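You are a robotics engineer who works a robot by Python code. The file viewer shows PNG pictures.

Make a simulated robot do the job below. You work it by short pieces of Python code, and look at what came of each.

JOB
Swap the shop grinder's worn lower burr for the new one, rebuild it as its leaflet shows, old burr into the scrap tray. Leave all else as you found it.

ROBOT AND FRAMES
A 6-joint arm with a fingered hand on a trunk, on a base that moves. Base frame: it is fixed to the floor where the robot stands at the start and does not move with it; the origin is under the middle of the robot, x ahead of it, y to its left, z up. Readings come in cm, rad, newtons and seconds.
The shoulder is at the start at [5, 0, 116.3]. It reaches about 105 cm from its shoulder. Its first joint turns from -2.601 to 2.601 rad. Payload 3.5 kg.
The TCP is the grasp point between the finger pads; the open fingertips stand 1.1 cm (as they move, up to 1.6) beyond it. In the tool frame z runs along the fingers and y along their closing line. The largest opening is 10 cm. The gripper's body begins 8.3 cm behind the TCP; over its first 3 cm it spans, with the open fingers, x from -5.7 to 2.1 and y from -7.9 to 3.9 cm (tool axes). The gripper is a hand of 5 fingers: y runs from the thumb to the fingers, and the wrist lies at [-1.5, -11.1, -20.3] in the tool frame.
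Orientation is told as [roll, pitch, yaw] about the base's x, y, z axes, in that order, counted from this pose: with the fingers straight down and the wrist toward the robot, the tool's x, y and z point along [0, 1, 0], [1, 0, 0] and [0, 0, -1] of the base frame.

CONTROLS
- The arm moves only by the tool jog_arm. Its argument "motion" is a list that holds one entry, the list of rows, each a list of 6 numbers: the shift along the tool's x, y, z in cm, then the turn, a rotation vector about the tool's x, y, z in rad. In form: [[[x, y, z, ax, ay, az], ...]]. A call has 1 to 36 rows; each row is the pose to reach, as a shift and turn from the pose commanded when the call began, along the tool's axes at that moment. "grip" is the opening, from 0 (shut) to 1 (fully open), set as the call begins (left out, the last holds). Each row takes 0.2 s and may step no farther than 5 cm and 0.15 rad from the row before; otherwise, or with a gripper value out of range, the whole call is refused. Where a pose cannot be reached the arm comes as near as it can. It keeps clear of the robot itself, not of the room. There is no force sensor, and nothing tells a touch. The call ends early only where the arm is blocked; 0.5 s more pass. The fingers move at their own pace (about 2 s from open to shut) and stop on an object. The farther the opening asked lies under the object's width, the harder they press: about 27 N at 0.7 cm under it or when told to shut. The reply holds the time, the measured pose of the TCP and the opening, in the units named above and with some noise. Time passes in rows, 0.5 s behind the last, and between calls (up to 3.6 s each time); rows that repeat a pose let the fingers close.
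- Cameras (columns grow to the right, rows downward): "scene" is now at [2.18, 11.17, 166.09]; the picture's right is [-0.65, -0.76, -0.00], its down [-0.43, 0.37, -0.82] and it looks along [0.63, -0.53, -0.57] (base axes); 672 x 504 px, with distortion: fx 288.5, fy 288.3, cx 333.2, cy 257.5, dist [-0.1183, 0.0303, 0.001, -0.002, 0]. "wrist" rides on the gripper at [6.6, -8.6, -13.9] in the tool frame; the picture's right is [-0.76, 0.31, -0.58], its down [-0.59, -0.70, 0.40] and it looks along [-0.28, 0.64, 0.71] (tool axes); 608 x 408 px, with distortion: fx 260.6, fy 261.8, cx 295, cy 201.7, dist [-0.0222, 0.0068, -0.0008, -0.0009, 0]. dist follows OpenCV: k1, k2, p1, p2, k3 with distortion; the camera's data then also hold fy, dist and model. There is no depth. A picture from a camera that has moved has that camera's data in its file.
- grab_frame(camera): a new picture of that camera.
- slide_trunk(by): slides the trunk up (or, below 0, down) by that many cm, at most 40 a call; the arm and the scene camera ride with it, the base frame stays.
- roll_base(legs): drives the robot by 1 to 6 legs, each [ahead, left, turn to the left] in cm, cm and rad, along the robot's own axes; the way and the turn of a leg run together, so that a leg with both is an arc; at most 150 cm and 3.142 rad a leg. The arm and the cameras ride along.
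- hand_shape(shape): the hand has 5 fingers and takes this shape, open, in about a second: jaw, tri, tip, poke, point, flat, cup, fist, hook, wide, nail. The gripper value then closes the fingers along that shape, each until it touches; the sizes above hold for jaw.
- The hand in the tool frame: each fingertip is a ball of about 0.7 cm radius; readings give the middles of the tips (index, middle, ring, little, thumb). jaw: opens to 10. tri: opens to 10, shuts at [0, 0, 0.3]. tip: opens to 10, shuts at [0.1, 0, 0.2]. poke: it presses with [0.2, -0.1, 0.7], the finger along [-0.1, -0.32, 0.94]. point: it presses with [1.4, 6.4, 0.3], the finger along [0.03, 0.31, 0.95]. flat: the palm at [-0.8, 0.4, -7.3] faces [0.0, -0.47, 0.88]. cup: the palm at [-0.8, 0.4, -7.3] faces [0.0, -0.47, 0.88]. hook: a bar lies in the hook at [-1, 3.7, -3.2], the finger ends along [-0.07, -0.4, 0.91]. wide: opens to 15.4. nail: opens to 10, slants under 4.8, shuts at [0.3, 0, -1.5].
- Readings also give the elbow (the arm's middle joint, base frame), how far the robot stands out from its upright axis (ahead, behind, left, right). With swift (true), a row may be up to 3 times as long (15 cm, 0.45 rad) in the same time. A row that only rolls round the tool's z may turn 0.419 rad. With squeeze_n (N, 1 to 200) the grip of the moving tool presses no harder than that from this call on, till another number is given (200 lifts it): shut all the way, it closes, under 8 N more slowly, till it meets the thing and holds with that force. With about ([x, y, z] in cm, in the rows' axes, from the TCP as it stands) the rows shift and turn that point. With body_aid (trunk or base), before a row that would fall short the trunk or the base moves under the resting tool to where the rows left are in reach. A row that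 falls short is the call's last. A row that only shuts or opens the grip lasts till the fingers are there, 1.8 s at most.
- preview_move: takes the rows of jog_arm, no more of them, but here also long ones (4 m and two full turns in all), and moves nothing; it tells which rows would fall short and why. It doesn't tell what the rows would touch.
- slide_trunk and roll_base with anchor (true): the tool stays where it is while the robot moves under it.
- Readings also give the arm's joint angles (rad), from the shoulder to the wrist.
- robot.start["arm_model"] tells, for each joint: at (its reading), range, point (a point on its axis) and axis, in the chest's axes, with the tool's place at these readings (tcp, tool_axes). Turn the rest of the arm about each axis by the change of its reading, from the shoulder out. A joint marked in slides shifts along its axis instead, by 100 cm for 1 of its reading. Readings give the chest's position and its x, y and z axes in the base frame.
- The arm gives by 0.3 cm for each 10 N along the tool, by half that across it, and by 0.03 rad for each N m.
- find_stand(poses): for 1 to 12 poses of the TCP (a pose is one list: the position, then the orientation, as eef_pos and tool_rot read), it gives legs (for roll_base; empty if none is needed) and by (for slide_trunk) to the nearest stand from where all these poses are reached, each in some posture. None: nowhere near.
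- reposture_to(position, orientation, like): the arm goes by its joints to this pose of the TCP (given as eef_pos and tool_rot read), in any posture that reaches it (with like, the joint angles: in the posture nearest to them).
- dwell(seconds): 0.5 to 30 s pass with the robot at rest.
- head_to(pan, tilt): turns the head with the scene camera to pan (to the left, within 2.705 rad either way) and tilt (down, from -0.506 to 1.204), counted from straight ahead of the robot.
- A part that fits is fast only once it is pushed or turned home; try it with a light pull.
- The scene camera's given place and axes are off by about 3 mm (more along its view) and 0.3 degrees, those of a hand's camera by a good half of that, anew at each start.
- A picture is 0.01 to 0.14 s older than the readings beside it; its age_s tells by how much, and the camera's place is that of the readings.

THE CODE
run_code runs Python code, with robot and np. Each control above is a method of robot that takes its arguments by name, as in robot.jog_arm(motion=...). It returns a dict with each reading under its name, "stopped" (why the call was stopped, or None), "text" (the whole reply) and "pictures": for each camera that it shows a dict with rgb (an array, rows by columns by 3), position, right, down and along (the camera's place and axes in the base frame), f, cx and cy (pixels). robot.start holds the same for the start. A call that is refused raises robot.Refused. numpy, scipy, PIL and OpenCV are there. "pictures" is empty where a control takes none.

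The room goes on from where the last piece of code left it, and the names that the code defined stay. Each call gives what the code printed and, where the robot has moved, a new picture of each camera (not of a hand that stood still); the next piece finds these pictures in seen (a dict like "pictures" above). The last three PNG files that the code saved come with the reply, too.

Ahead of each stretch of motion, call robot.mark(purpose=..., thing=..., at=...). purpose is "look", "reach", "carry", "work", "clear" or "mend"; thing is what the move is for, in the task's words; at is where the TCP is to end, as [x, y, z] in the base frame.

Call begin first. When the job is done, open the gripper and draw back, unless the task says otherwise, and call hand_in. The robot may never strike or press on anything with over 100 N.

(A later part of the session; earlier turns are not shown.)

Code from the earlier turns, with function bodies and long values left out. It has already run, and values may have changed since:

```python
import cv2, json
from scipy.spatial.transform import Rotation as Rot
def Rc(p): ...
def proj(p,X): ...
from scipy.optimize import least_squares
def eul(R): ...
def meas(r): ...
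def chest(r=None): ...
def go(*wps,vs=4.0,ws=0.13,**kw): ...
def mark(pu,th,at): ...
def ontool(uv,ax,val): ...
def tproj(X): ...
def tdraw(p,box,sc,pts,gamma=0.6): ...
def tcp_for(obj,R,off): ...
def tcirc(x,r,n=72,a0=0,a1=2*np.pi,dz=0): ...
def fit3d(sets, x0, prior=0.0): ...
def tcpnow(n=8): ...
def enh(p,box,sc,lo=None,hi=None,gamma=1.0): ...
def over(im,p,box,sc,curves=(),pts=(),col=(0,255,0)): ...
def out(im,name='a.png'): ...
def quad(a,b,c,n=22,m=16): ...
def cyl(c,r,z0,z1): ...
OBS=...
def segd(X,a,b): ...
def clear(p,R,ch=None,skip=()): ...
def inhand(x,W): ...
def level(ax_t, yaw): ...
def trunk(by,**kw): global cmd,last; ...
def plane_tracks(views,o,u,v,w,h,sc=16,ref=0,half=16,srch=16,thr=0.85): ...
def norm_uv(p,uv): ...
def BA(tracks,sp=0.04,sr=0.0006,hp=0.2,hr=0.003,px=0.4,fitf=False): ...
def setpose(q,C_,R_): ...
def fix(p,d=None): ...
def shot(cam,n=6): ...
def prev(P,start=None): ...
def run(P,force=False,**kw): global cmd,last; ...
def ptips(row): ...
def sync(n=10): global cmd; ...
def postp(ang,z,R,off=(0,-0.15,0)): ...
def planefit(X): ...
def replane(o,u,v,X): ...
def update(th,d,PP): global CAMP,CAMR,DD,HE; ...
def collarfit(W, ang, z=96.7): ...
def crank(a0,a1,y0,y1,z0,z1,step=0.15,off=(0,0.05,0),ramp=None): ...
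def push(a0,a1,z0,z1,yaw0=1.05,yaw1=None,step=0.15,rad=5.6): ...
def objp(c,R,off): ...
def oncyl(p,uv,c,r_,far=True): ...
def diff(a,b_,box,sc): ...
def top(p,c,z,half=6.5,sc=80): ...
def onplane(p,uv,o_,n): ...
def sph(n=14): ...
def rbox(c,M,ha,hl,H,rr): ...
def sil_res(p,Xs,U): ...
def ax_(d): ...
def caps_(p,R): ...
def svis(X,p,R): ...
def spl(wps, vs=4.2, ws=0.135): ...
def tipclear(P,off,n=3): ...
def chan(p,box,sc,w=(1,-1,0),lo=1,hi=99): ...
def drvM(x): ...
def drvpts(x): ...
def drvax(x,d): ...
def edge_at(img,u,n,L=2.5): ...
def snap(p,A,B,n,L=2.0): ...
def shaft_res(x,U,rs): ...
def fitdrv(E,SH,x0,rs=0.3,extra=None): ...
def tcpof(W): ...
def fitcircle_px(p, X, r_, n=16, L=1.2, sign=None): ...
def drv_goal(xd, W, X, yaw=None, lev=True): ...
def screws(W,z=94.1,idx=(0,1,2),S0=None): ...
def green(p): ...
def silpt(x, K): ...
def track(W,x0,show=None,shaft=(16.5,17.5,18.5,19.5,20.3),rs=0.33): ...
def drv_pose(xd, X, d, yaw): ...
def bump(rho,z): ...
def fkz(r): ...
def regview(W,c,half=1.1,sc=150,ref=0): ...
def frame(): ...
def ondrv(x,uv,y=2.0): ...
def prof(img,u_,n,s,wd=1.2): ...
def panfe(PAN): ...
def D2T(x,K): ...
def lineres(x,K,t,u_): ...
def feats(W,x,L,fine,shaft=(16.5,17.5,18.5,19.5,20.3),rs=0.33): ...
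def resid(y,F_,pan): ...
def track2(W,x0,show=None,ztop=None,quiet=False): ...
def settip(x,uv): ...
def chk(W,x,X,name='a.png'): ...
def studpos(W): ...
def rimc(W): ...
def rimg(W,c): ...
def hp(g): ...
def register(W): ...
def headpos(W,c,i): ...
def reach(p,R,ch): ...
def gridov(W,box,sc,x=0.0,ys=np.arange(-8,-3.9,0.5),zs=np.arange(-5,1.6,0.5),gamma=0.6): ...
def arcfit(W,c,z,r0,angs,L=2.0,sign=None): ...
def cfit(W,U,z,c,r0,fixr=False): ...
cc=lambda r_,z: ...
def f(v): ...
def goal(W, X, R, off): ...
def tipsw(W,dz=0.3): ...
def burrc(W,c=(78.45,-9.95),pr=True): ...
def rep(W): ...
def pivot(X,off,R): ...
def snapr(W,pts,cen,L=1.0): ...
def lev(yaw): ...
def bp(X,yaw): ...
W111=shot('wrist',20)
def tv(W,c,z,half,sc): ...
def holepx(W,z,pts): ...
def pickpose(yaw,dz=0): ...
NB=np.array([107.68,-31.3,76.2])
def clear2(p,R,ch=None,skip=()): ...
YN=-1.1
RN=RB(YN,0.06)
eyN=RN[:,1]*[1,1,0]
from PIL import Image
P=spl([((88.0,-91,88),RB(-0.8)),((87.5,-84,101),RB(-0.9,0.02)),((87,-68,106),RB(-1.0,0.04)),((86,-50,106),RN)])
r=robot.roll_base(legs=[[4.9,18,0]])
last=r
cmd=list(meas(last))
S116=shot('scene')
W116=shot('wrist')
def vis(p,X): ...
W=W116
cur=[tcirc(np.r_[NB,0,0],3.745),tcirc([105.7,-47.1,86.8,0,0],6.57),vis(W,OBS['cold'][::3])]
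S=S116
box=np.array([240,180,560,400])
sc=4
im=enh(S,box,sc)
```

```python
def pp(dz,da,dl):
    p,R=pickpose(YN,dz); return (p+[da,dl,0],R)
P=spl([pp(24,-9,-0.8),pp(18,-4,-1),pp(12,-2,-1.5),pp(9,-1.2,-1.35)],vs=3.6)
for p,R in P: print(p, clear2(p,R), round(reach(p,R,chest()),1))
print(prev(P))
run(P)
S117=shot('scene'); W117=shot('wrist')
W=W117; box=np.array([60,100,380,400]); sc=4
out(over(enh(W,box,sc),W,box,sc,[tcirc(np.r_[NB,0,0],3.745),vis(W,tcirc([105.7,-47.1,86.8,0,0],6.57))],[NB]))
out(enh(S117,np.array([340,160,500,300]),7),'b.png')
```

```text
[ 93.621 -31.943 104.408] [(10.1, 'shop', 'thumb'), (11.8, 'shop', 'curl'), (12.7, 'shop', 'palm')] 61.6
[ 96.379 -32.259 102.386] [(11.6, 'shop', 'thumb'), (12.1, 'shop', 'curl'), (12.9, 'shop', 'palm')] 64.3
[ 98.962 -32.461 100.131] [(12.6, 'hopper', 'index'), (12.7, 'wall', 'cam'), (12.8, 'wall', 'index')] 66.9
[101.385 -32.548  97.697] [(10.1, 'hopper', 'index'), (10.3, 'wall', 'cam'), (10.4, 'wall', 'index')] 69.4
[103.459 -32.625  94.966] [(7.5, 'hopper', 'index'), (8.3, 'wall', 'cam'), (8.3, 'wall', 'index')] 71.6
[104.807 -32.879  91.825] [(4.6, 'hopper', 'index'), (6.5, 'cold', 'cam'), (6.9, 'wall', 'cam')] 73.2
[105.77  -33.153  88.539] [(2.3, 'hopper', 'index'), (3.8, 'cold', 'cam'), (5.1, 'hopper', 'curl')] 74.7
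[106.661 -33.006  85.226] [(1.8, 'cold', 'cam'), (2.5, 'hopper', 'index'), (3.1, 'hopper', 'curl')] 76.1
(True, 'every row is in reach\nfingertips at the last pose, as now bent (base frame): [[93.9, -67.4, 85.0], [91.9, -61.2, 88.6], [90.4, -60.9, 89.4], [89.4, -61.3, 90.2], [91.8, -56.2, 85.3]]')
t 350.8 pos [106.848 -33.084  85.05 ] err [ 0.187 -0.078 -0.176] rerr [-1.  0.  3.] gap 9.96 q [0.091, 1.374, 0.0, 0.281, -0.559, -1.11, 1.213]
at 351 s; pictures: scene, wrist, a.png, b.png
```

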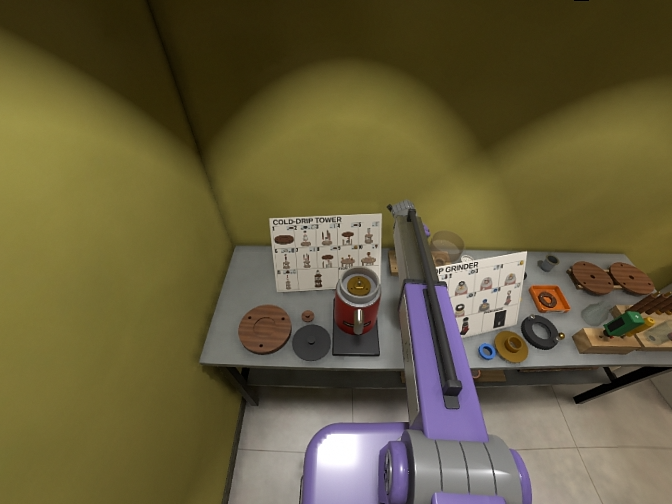

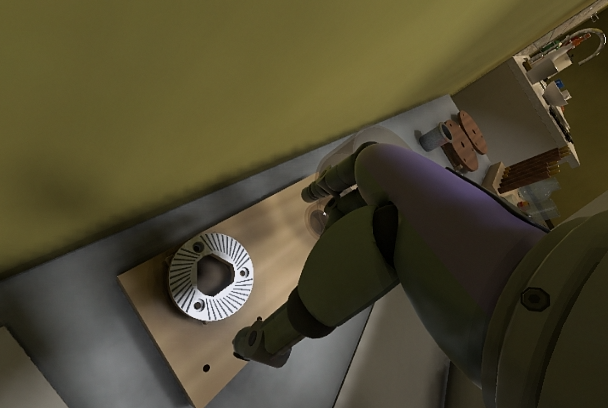

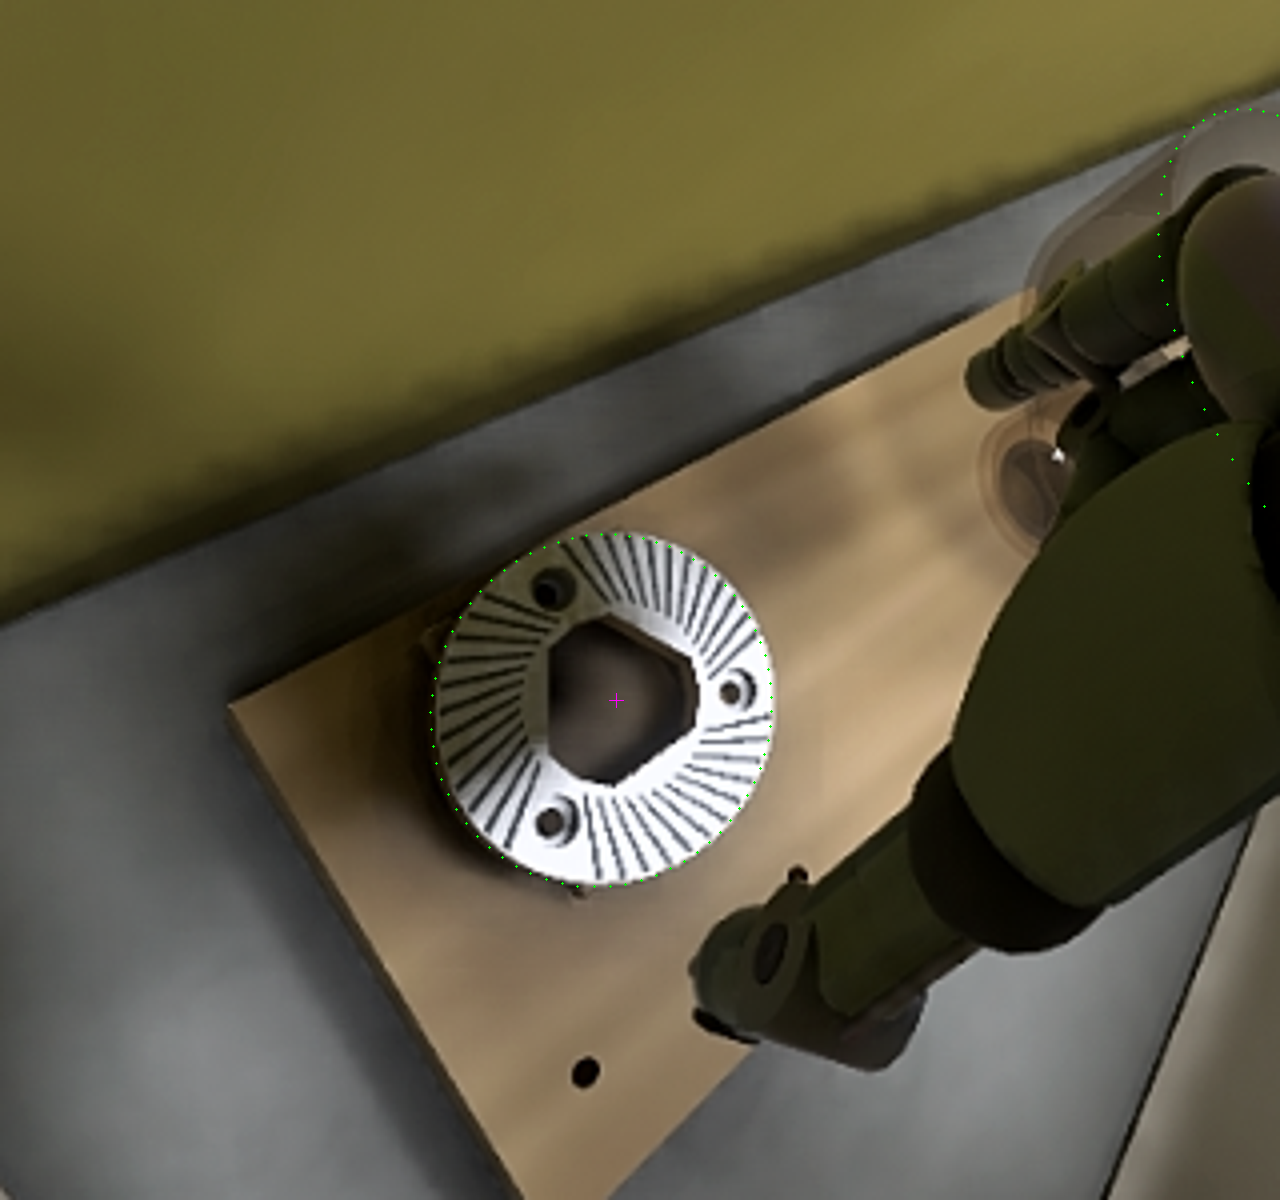

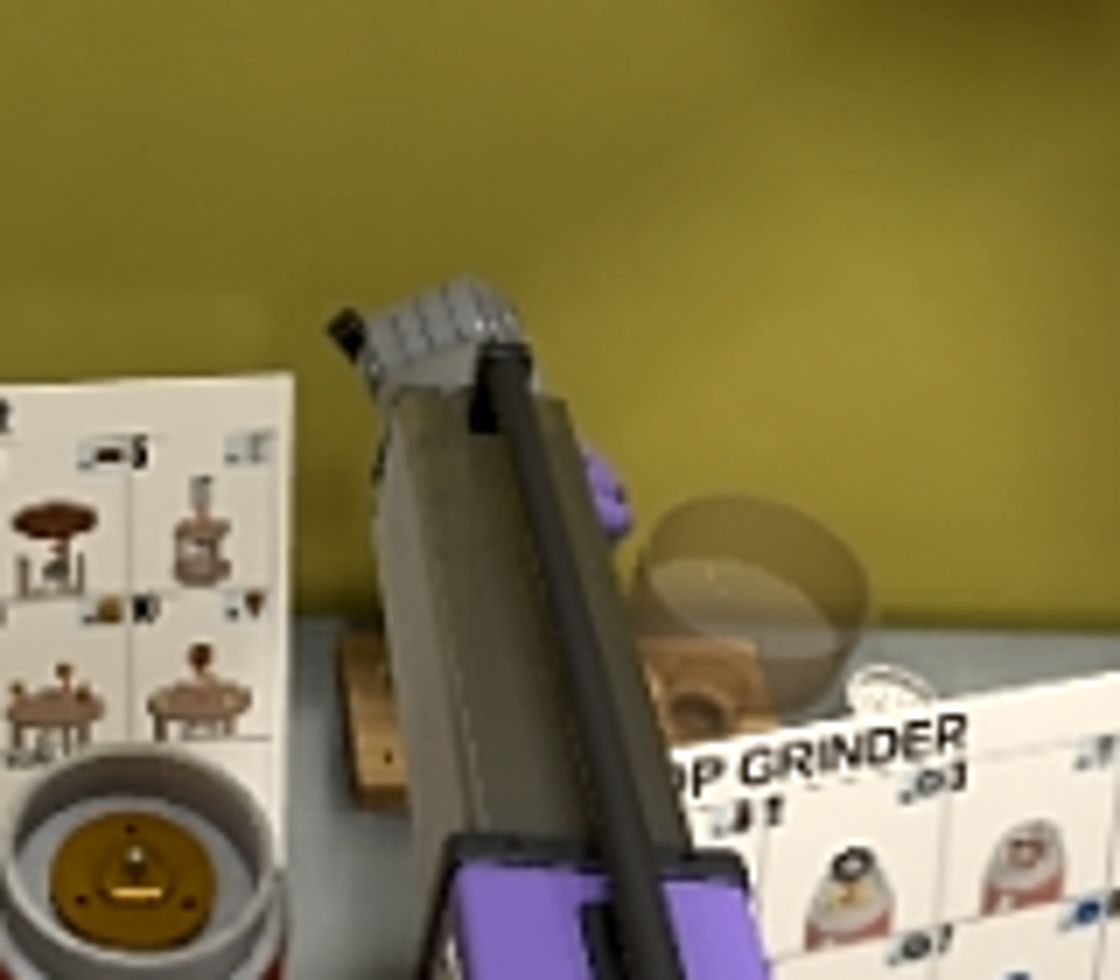

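```python
def outer(W,x,r=3.745,angs=None,L=2.0,dz=0):
    angs=np.radians(np.arange(0,360,7.5)) if angs is None else angs
    M=Rot.from_rotvec([x[3],x[4],0]).as_matrix()
    X=np.array(x[:3])+np.c_[r*np.cos(angs),r*np.sin(angs),0*angs+dz]@M.T
    return snapr(W,proj(W,X),proj(W,np.array(x[:3])),L)
x=np.r_[NB,0,0]
for it in range(2):
    U1=outer(W117,x); x,m=fit3d([(W117,U1,3.745,0)],x,prior=1000); print(x,m)
x16=np.r_[NB,0,0]
for it in range(2):
    U0=outer(W116,x16,L=1.5); x16,m=fit3d([(W116,U0,3.745,0)],x16,prior=1000); print(x16,m)
for r_ in (3.70,3.745,3.8):
    print(r_,fit3d([(W117,U1,r_,0),(W116,U0,r_,0)],x,prior=1000))
xn=x
im=tv(W117,xn,xn[2],5,100)
for a in (0,120,240):
    q=np.array([500-100*2.82*np.sin(np.radians(a)),500-100*2.82*np.cos(np.radians(a))]); cv2.circle(im,(int(q[0]),int(q[1])),52,(0,255,0),1)
cv2.circle(im,(500,500),375,(0,255,0),1)
out(im)
out(tv(W111,(78.47,-9.95),93.45,6.5,77),'b.png')
```

```text
[107.679 -31.383  76.206   0.      0.   ] 0.62
[107.679 -31.394  76.216   0.      0.   ] 0.57
[107.722 -31.295  75.781  -0.      0.   ] 0.65
[107.685 -31.297  75.81   -0.      0.   ] 0.58
3.7 (array([107.642, -31.331,  76.254,   0.   ,   0.   ]), 0.92)
3.745 (array([107.654, -31.391,  76.102,   0.   ,   0.   ]), 0.88)
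3.8 (array([107.665, -31.467,  75.903,   0.   ,   0.   ]), 0.96)
at 351 s; pictures: a.png, b.png
```

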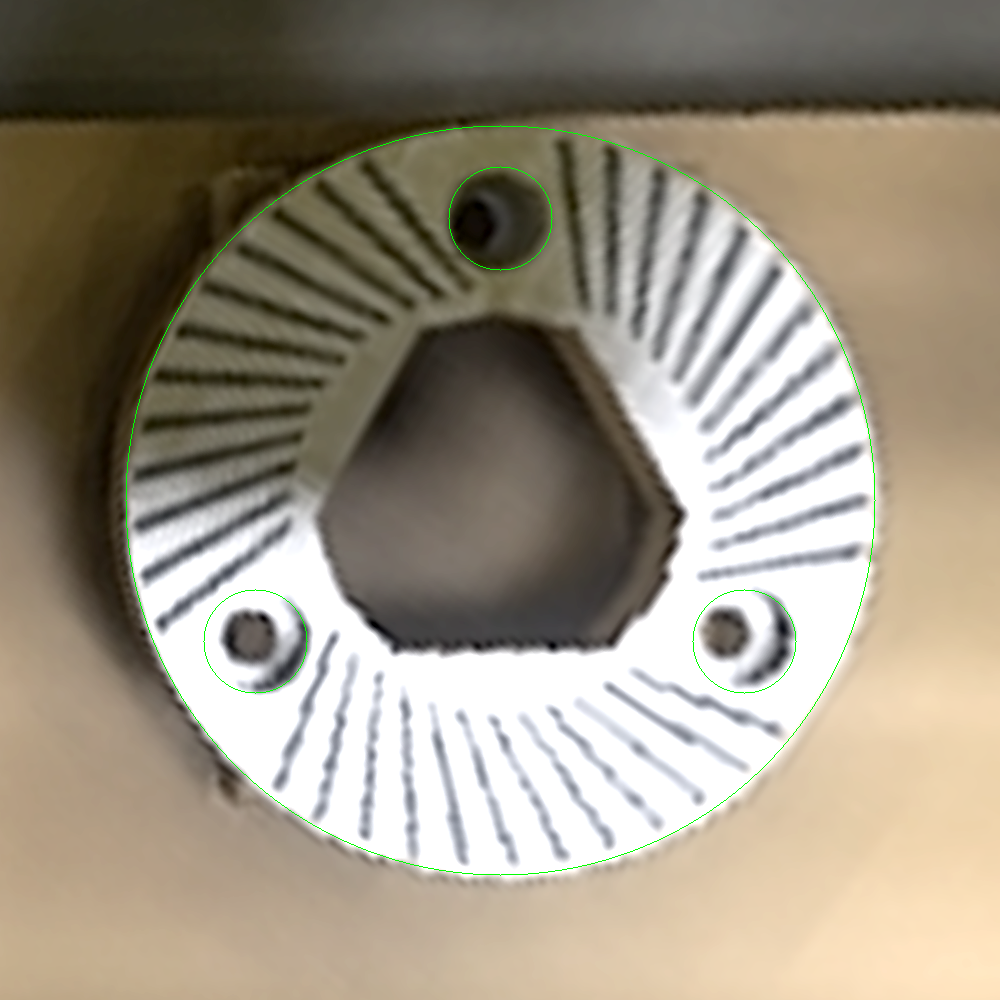

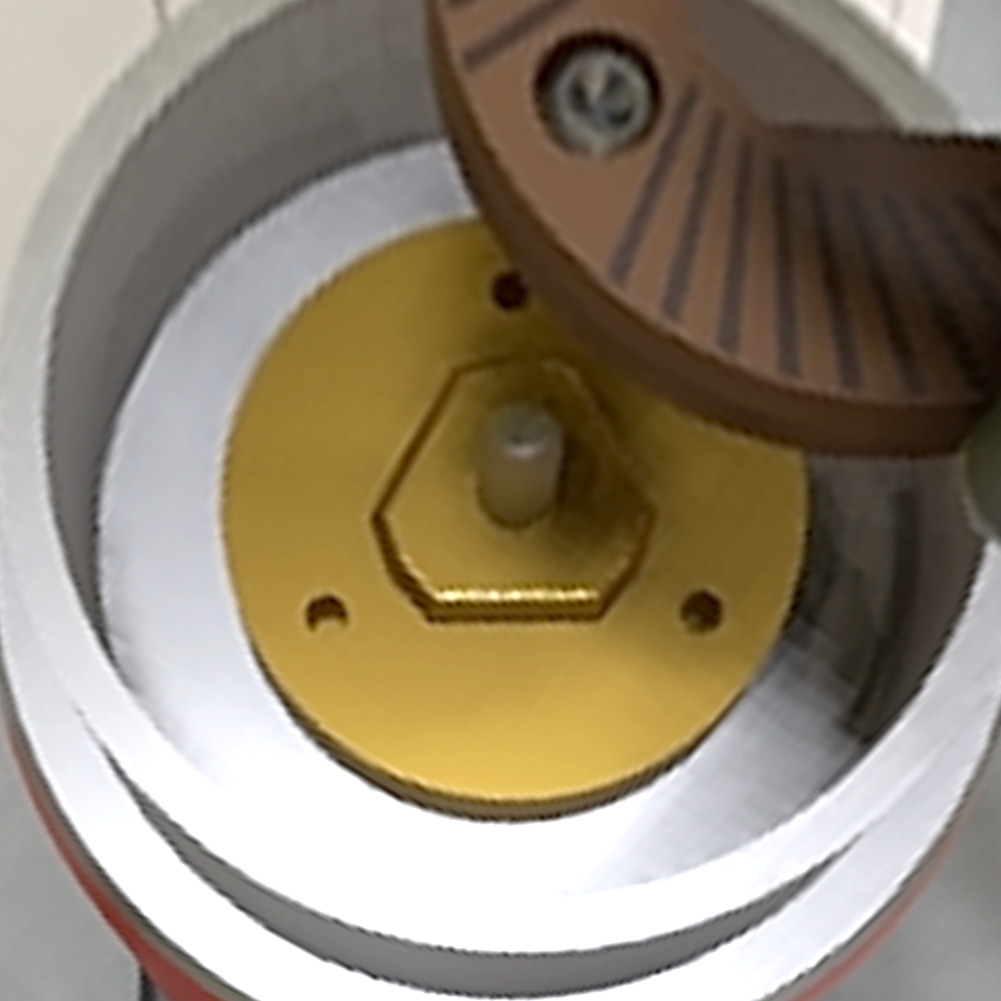

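```python
XN=np.array([107.68,-31.39,76.21]); exN=RN[:,0]
pgN=XN+0.85*eyN+0.03*exN+[0,0,-0.1]
g,Rg=goal(W117,pgN,RN,[0,0,0]); print(g,pgN)
P=spl([(g+[-0.75,-0.55,6.1],Rg),(g+[-0.15,0,4.1],Rg),(g+[0,0,1.9],Rg)],vs=2.0)
for p,R in P+[(g,Rg)]: print(p, clear2(p,R), round(reach(p,R,chest()),1))
print(prev(P+[(g,Rg)]))
```

```text
[107.9   -31.923  76.029] [108.092 -32.133  76.11 ]
[106.905 -32.724  83.374] [(1.5, 'cold', 'cam'), (2.4, 'hopper', 'palm'), (2.5, 'hopper', 'curl')] 76.6
[107.31  -32.309  81.578] [(1.3, 'cold', 'cam'), (1.7, 'hopper', 'palm'), (2.2, 'hopper', 'side')] 77.4
[107.784 -31.923  79.815] [(1.6, 'hopper', 'palm'), (1.7, 'cold', 'cam'), (2.2, 'hopper', 'side')] 78.3
[107.9   -31.923  77.929] [(1.6, 'hopper', 'palm'), (2.2, 'hopper', 'side'), (2.6, 'cold', 'cam')] 78.9
[107.9   -31.923  76.029] [(1.6, 'hopper', 'palm'), (2.0, 'cold', 'wrist'), (2.2, 'hopper', 'side')] 79.5
(True, 'every row is in reach\nfingertips at the last pose, as now bent (base frame): [[95.4, -66.8, 75.8], [93.3, -60.5, 79.4], [91.9, -60.2, 80.2], [90.9, -60.6, 81.0], [93.4, -55.5, 76.1]]')
at 351 s; pictures: scene, wrist
```

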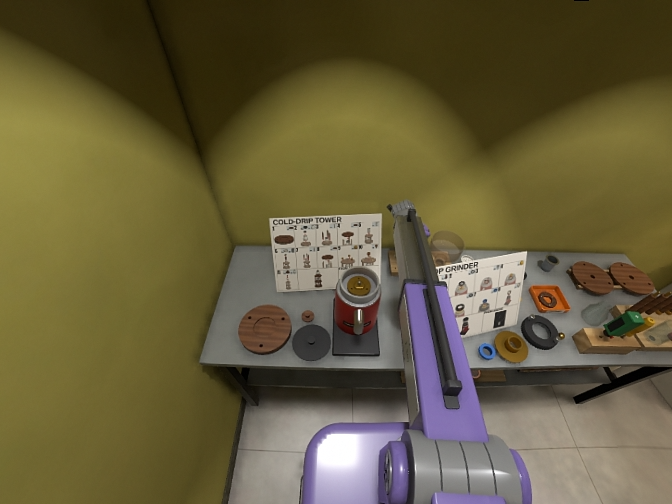

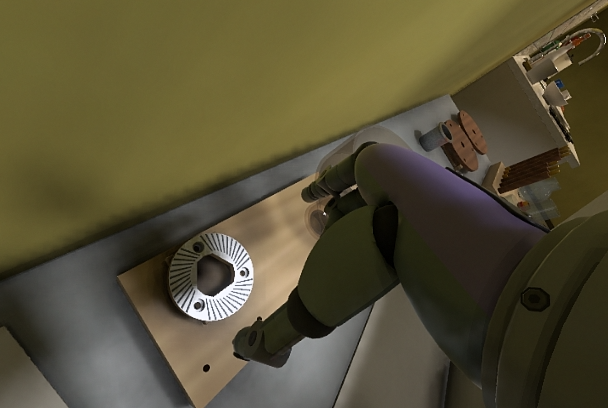

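```python
mark('reach','new lower burr',g)
run(P)
S118=shot('scene'); W118=shot('wrist')
W=W118; x=np.r_[XN,0,0]
box=np.array([130,130,380,400]); sc=4.5
out(over(enh(W,box,sc),W,box,sc,[tcirc(x,3.745)],[XN]))
out(enh(S118,np.array([340,160,500,300]),7),'b.png')
out(tv(W,XN,XN[2],6.5,77),'c.png')
```

```text
t 352.1 pos [107.951 -31.881  77.85 ] err [ 0.052  0.042 -0.079] rerr [-3.  3.  1.] gap 9.96 q [0.072, 1.288, 0.0, 0.311, -0.59, -1.052, 1.292]
at 352 s; pictures: scene, wrist, a.png, b.png, c.png
```

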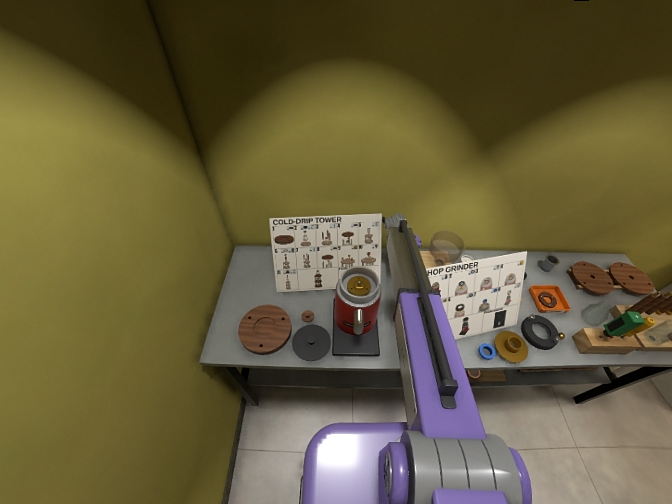

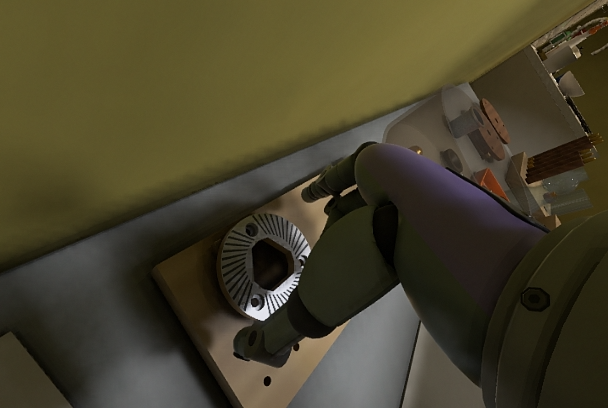

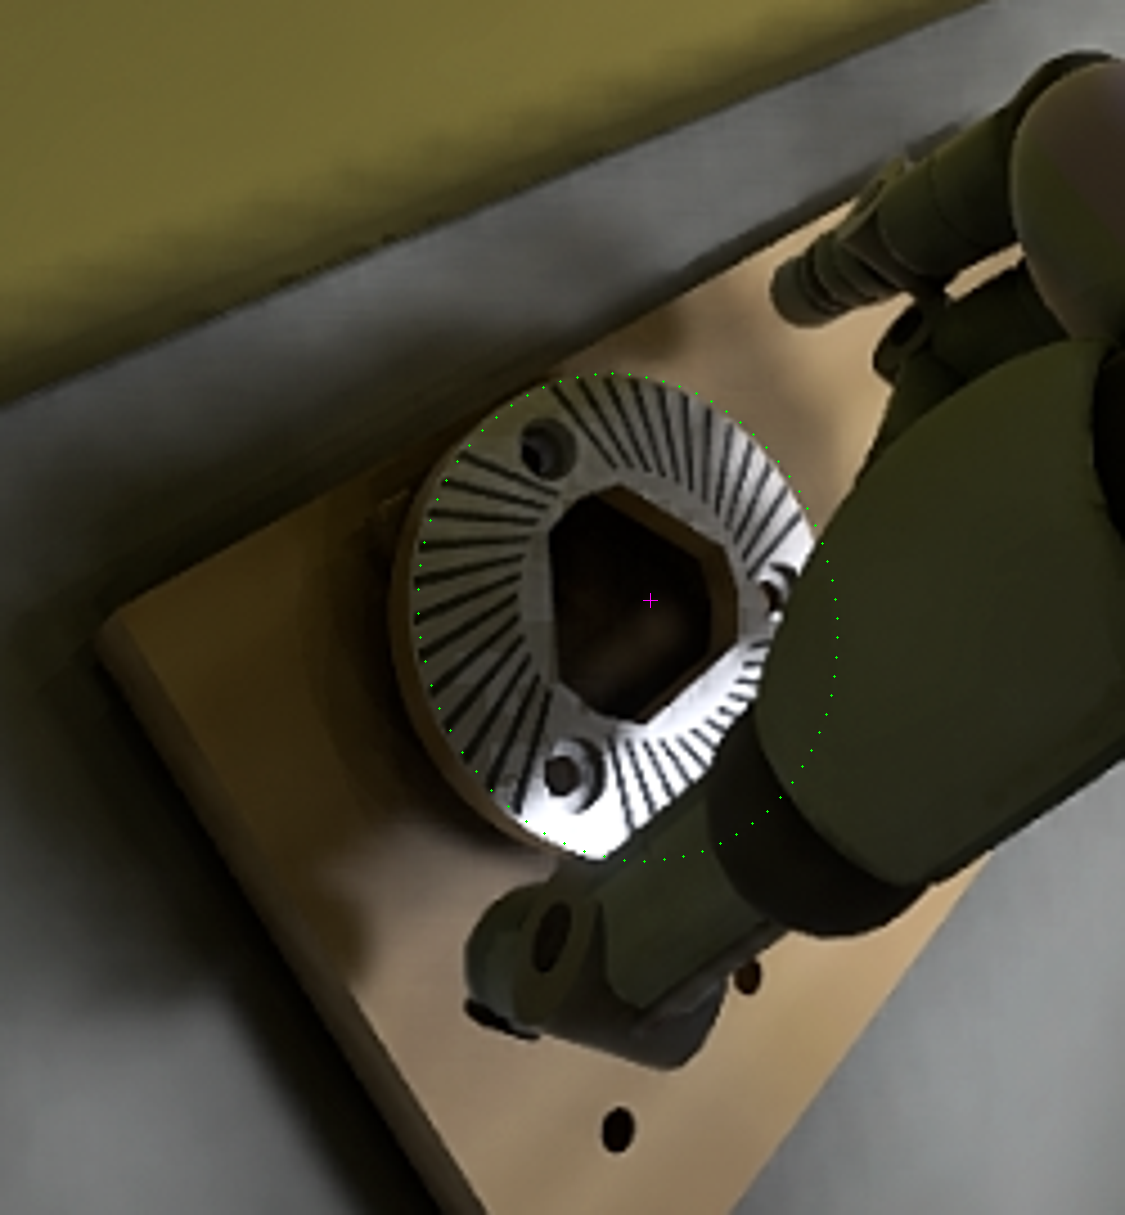

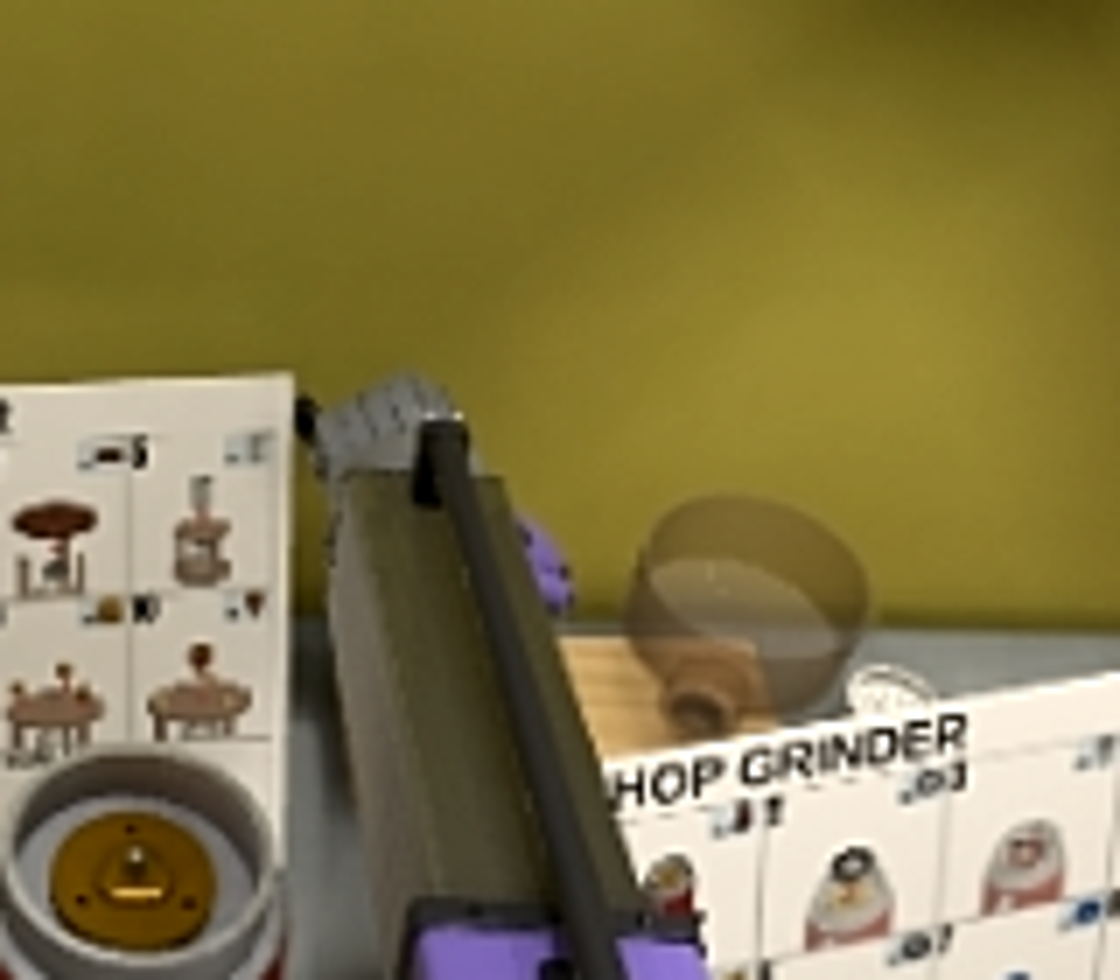

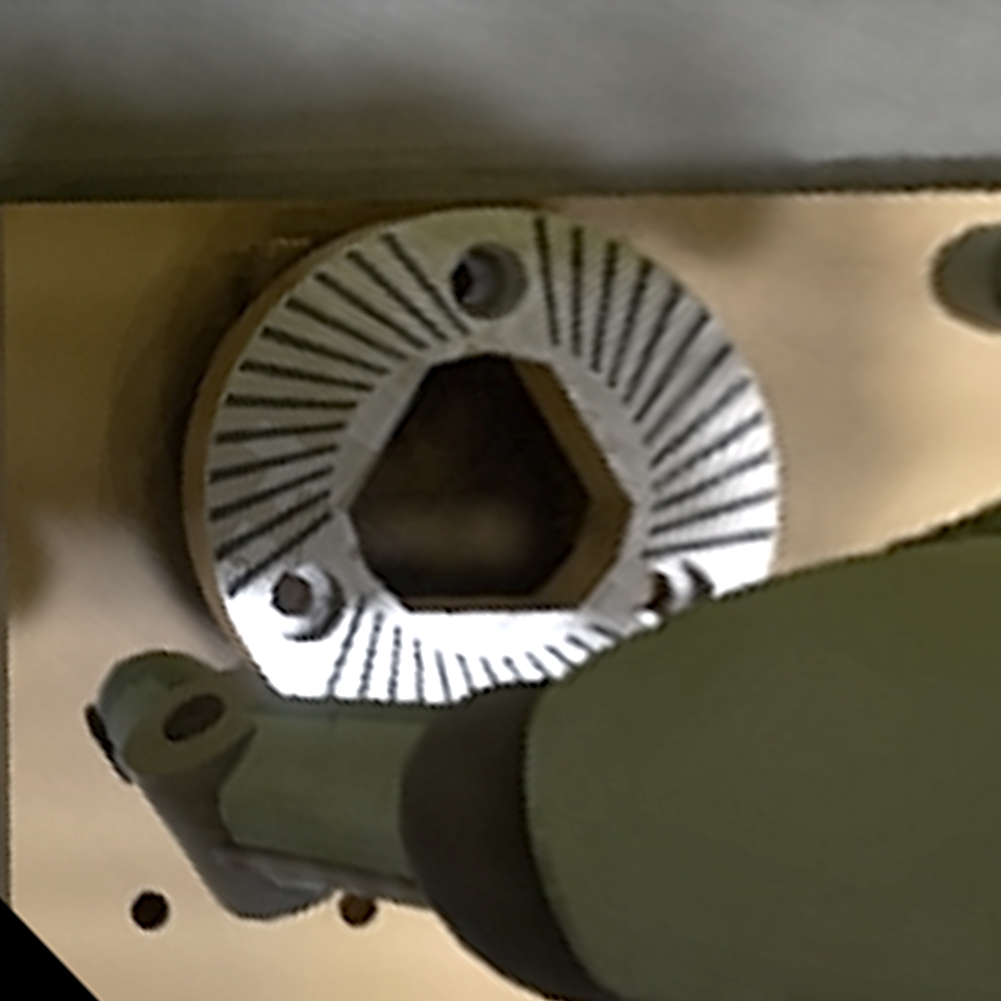

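```python
from matplotlib.path import Path as MPath
def bmodel():
    Q=[];N=[];K=[]
    for a in np.radians(np.arange(0,360,6)): Q.append([3.745*np.cos(a),3.745*np.sin(a)]);N.append([np.cos(a),np.sin(a)]);K.append(0)
    for k in range(3):
        b=np.radians(120*k)
        V=[1.86*np.array([np.cos(b+t),np.sin(b+t)]) for t in np.radians([-24,0,24,96])]
        for i,n in zip(range(3),(2,2,8)):
            d=V[i+1]-V[i]; nn=np.array([d[1],-d[0]])/np.linalg.norm(d)
            for s in (np.arange(n)+1)/(n+1): Q.append(V[i]+s*d);N.append(nn);K.append(1)
        for a in np.radians(np.arange(0,360,30)):
            e=np.array([np.cos(a),np.sin(a)]); Q.append(2.82*np.array([np.cos(b),np.sin(b)])+0.5*e);N.append(e);K.append(2)
    return np.c_[Q,np.zeros(len(Q))],np.c_[N,np.zeros(len(N))],np.array(K)
BQ,BN,BK=bmodel()
def bM(x): return Rot.from_rotvec([x[3],x[4],0]).as_matrix()@Rot.from_rotvec([0,0,x[5]]).as_matrix()
def bpts(x,Q=None): return np.array(x[:3])+(BQ if Q is None else Q)@bM(x).T
def inpoly(U,poly): return np.array([cv2.pointPolygonTest(np.array(poly,np.float32),(float(u[0]),float(u[1])),False)>0 for u in U])
def bfit(W,x,mask=None,prior=(0,0),Ls=(2.0,1.2,1.0),kinds=(0,1,2),gmin=2,dr=0.0):
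    x=np.array(x,float); x0=x.copy(); lg=np.log(W['rgb'].astype(float)+15)*40
    for L in Ls:
        U=proj(W,bpts(x)); T=proj(W,bpts(x,BQ+0.01*np.cross([0,0,1],BN)))-U; T/=np.linalg.norm(T,axis=1)[:,None]; Nn=np.c_[T[:,1],-T[:,0]]
        ok=np.isin(BK,kinds)
        if mask is not None:
            for m in mask: ok&=~inpoly(U,m)
        E=[edge_at(W['rgb'],u,n,L) for u,n in zip(U,Nn)]; Ue=np.array([e[0] for e in E]); G=np.array([e[1] for e in E])
        ok&=(G>gmin)&(np.linalg.norm(Ue-U,axis=1)<L-0.05)
        f=lambda y:np.r_[((proj(W,bpts(y))-Ue)*Nn).sum(1)[ok],prior[0]*(y[3:5]-x0[3:5]),prior[1]*(y[2]-x0[2])]
        o=least_squares(f,x,loss='soft_l1',f_scale=0.3); x=o.x
    print('bfit',x[:3],'tilt',np.degrees(x[3:5]).round(1),'yaw',np.degrees(x[5]).round(1),'n',ok.sum(),'rms',np.sqrt(np.mean(o.fun**2)).round(2))
    return x
THUMB=[(228,335),(250,322),(280,298),(298,277),(305,255),(330,220),(420,220),(420,400),(228,400)]
x17=bfit(W117,np.r_[XN,0,0,0],prior=(1000,0))
x18=bfit(W118,np.r_[XN,0,0,0],[THUMB],prior=(1000,0))
x18b=bfit(W118,x18,[THUMB],prior=(0,0))
x18c=bfit(W118,np.r_[XN,0,0,0],[THUMB],prior=(1000,100))
W=W118;box=np.array([200,190,330,330]); sc=8
out(over(enh(W,box,sc,gamma=0.7),W,box,sc,[bpts(x18)],[x18[:3]]))
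print(tcpof(W118)[0], tcpof(W118)[0]-cmd[0], (tipsw(W118,0)[[0,4]]-x18[:3])@np.c_[exN,eyN,[0,0,1]])
```

```text
Traceback (most recent call last):
  File "code194", line 1, in <module>
    from matplotlib.path import Path as MPath
ModuleNotFoundError: No module named 'matplotlib'
at 352 s; pictures: none, as the robot has not moved
```

```python
def bmodel():
    Q=[];N=[];K=[]
    for a in np.radians(np.arange(0,360,6)): Q.append([3.745*np.cos(a),3.745*np.sin(a)]);N.append([np.cos(a),np.sin(a)]);K.append(0)
    for k in range(3):
        b=np.radians(120*k)
        V=[1.86*np.array([np.cos(b+t),np.sin(b+t)]) for t in np.radians([-24,0,24,96])]
        for i,n in zip(range(3),(2,2,8)):
            d=V[i+1]-V[i]; nn=np.array([d[1],-d[0]])/np.linalg.norm(d)
            for s in (np.arange(n)+1)/(n+1): Q.append(V[i]+s*d);N.append(nn);K.append(1)
        for a in np.radians(np.arange(0,360,30)):
            e=np.array([np.cos(a),np.sin(a)]); Q.append(2.82*np.array([np.cos(b),np.sin(b)])+0.5*e);N.append(e);K.append(2)
    return np.c_[Q,np.zeros(len(Q))],np.c_[N,np.zeros(len(N))],np.array(K)
BQ,BN,BK=bmodel()
def bM(x): return Rot.from_rotvec([x[3],x[4],0]).as_matrix()@Rot.from_rotvec([0,0,x[5]]).as_matrix()
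def bpts(x,Q=None): return np.array(x[:3])+(BQ if Q is None else Q)@bM(x).T
def inpoly(U,poly): return np.array([cv2.pointPolygonTest(np.array(poly,np.float32),(float(u[0]),float(u[1])),False)>0 for u in U])
def bfit(W,x,mask=None,prior=(0,0),Ls=(2.0,1.2,1.0),kinds=(0,1,2),gmin=2):
    x=np.array(x,float); x0=x.copy()
    for L in Ls:
        U=proj(W,bpts(x)); T=proj(W,bpts(x,BQ+0.01*np.cross([0,0,1],BN)))-U; T/=np.linalg.norm(T,axis=1)[:,None]; Nn=np.c_[T[:,1],-T[:,0]]
        ok=np.isin(BK,kinds)
        if mask is not None:
            for m in mask: ok&=~inpoly(U,m)
        E=[edge_at(W['rgb'],u,n,L) for u,n in zip(U,Nn)]; Ue=np.array([e[0] for e in E]); G=np.array([e[1] for e in E])
        ok&=(G>gmin)&(np.linalg.norm(Ue-U,axis=1)<L-0.05)
        f=lambda y:np.r_[((proj(W,bpts(y))-Ue)*Nn).sum(1)[ok],prior[0]*(y[3:5]-x0[3:5]),prior[1]*(y[2]-x0[2])]
        o=least_squares(f,x,loss='soft_l1',f_scale=0.3); x=o.x
    print('bfit',x[:3],'tilt',np.degrees(x[3:5]).round(1),'yaw',np.degrees(x[5]).round(1),'n',ok.sum(),'rms',np.sqrt(np.mean(o.fun**2)).round(2))
    return x
THUMB=[(228,335),(250,322),(280,298),(298,277),(305,255),(330,220),(420,220),(420,400),(228,400)]
x17=bfit(W117,np.r_[XN,0,0,0],prior=(1000,0))
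x18=bfit(W118,np.r_[XN,0,0,0],[THUMB],prior=(1000,0))
x18b=bfit(W118,x18,[THUMB],prior=(0,0))
x18c=bfit(W118,np.r_[XN,0,0,0],[THUMB],prior=(1000,100))
W=W118;box=np.array([200,190,330,330]); sc=8
out(over(enh(W,box,sc,gamma=0.7),W,box,sc,[bpts(x18)],[x18[:3]]))
print(tcpof(W118)[0], tcpof(W118)[0]-cmd[0], (tipsw(W118,0)[[0,4]]-x18[:3])@np.c_[exN,eyN,[0,0,1]])
```

```text
bfit [107.681 -31.378  76.264] tilt [0. 0.] yaw 0.4 n 121 rms 0.31
bfit [107.736 -31.285  76.178] tilt [-0.  0.] yaw 0.5 n 97 rms 0.39
bfit [107.739 -31.283  76.189] tilt [-0.  1.] yaw 0.2 n 95 rms 0.36
bfit [107.74  -31.268  76.209] tilt [0. 0.] yaw 0.5 n 95 rms 0.39
[108.068 -31.788  78.067] [0.168 0.135 0.139] [[ 0.038  6.173  1.647]
 [ 0.066 -5.188  1.953]]
at 352 s; pictures: a.png
```

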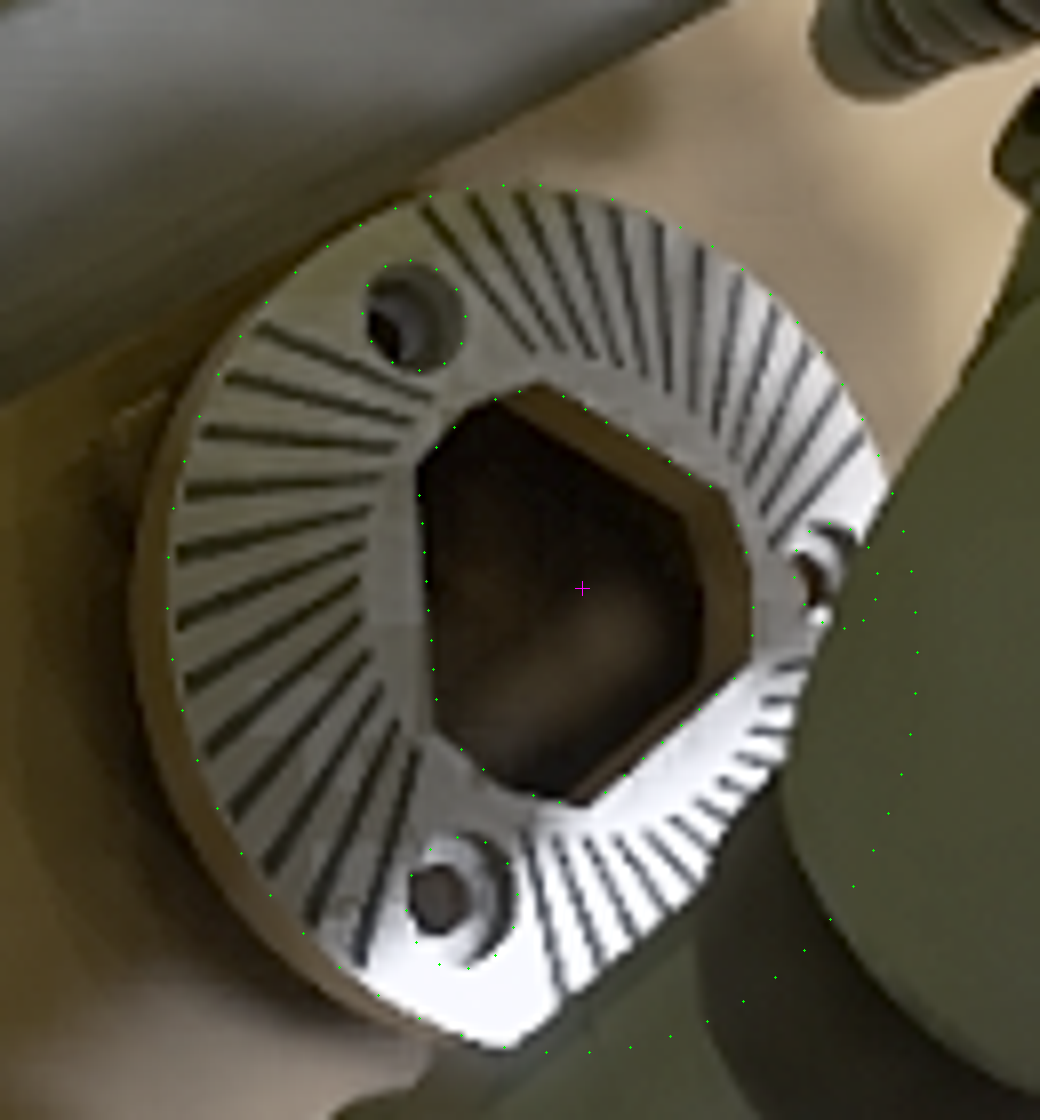

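```python
g=cmd[0]-0.03*exN+0.25*eyN+[0,0,-2.07]
mark('reach','new lower burr',g)
go((g+[0,0,1.0],cmd[1]),(g,cmd[1]))
W119=shot('wrist',4)
x19=bfit(W119,x18,[THUMB],prior=(1000,0))
print((tipsw(W119,0)[[0,4]]-x19[:3])@np.c_[exN,eyN,[0,0,1]])
W=W119;box=np.array([200,170,360,370]); sc=6
out(over(enh(W,box,sc,gamma=0.7),W,box,sc,[bpts(x19)],[x19[:3]]))
```

```text
t 353.0 pos [108.086 -31.841  75.74 ] err [ 0.1    0.318 -0.119] rerr [-3.  3.  1.] gap 9.96 q [0.073, 1.264, 0.0, 0.318, -0.597, -1.031, 1.306]
bfit [107.72  -31.378  75.964] tilt [-0.  0.] yaw 0.5 n 71 rms 0.38
[[ 0.076  6.297 -0.326]
 [ 0.11  -5.064 -0.004]]
at 353 s; pictures: scene, wrist, a.png
```

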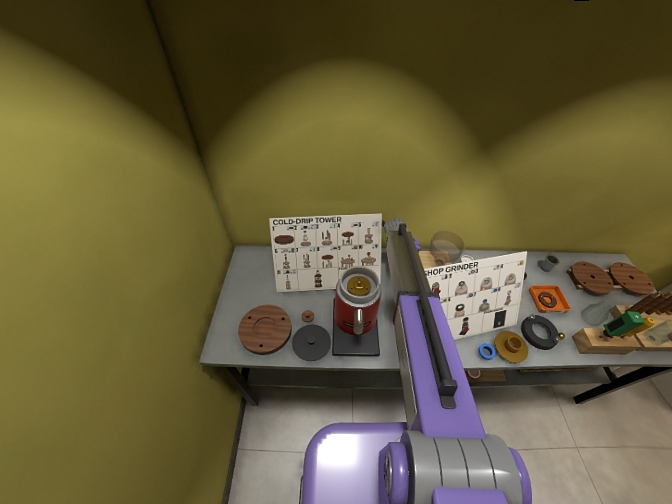

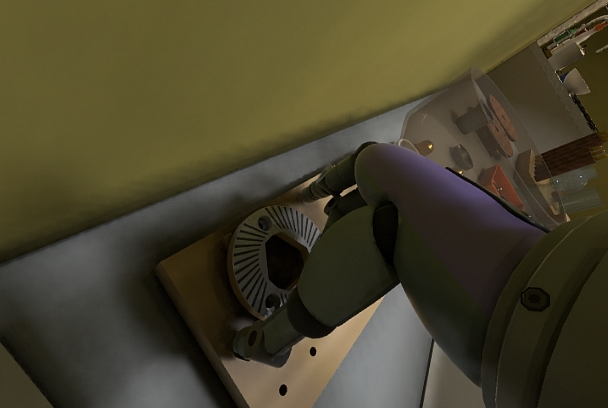

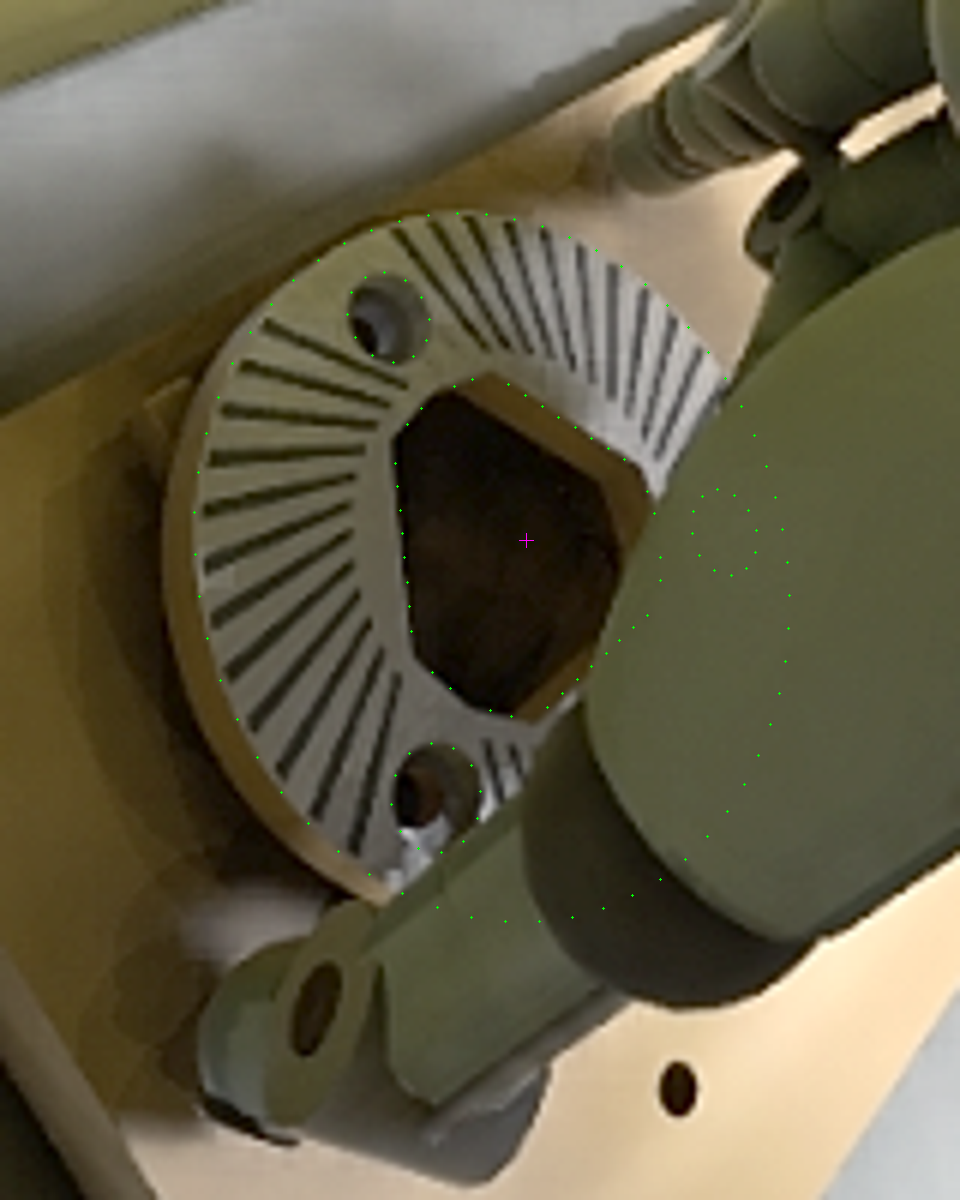

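```python
cmd[0]=cmd[0]  # unchanged reference
r=run([(cmd[0]-0.07*exN,cmd[1])]*8,grip=0,squeeze_n=12); print(r['fingertips'])
W120=shot('wrist',4)
W=W120;box=np.array([200,170,360,370]); sc=6
out(over(enh(W,box,sc,gamma=0.7),W,box,sc,[bpts(x19)],[x19[:3]]))
```

```text
t 356.0 pos [107.964 -31.992  75.93 ] err [0.04  0.199 0.071] rerr [-3.  3.  1.] gap 7.38 q [0.075, 1.262, 0.0, 0.316, -0.599, -1.03, 1.306]
[[0.08, 4.29, 0.33], [-0.83, -1.54, -4.88], [-2.21, -1.87, -5.42], [-3.2, -1.58, -6.26], [0.01, -4.13, 0.34]]
at 356 s; pictures: scene, wrist, a.png
```

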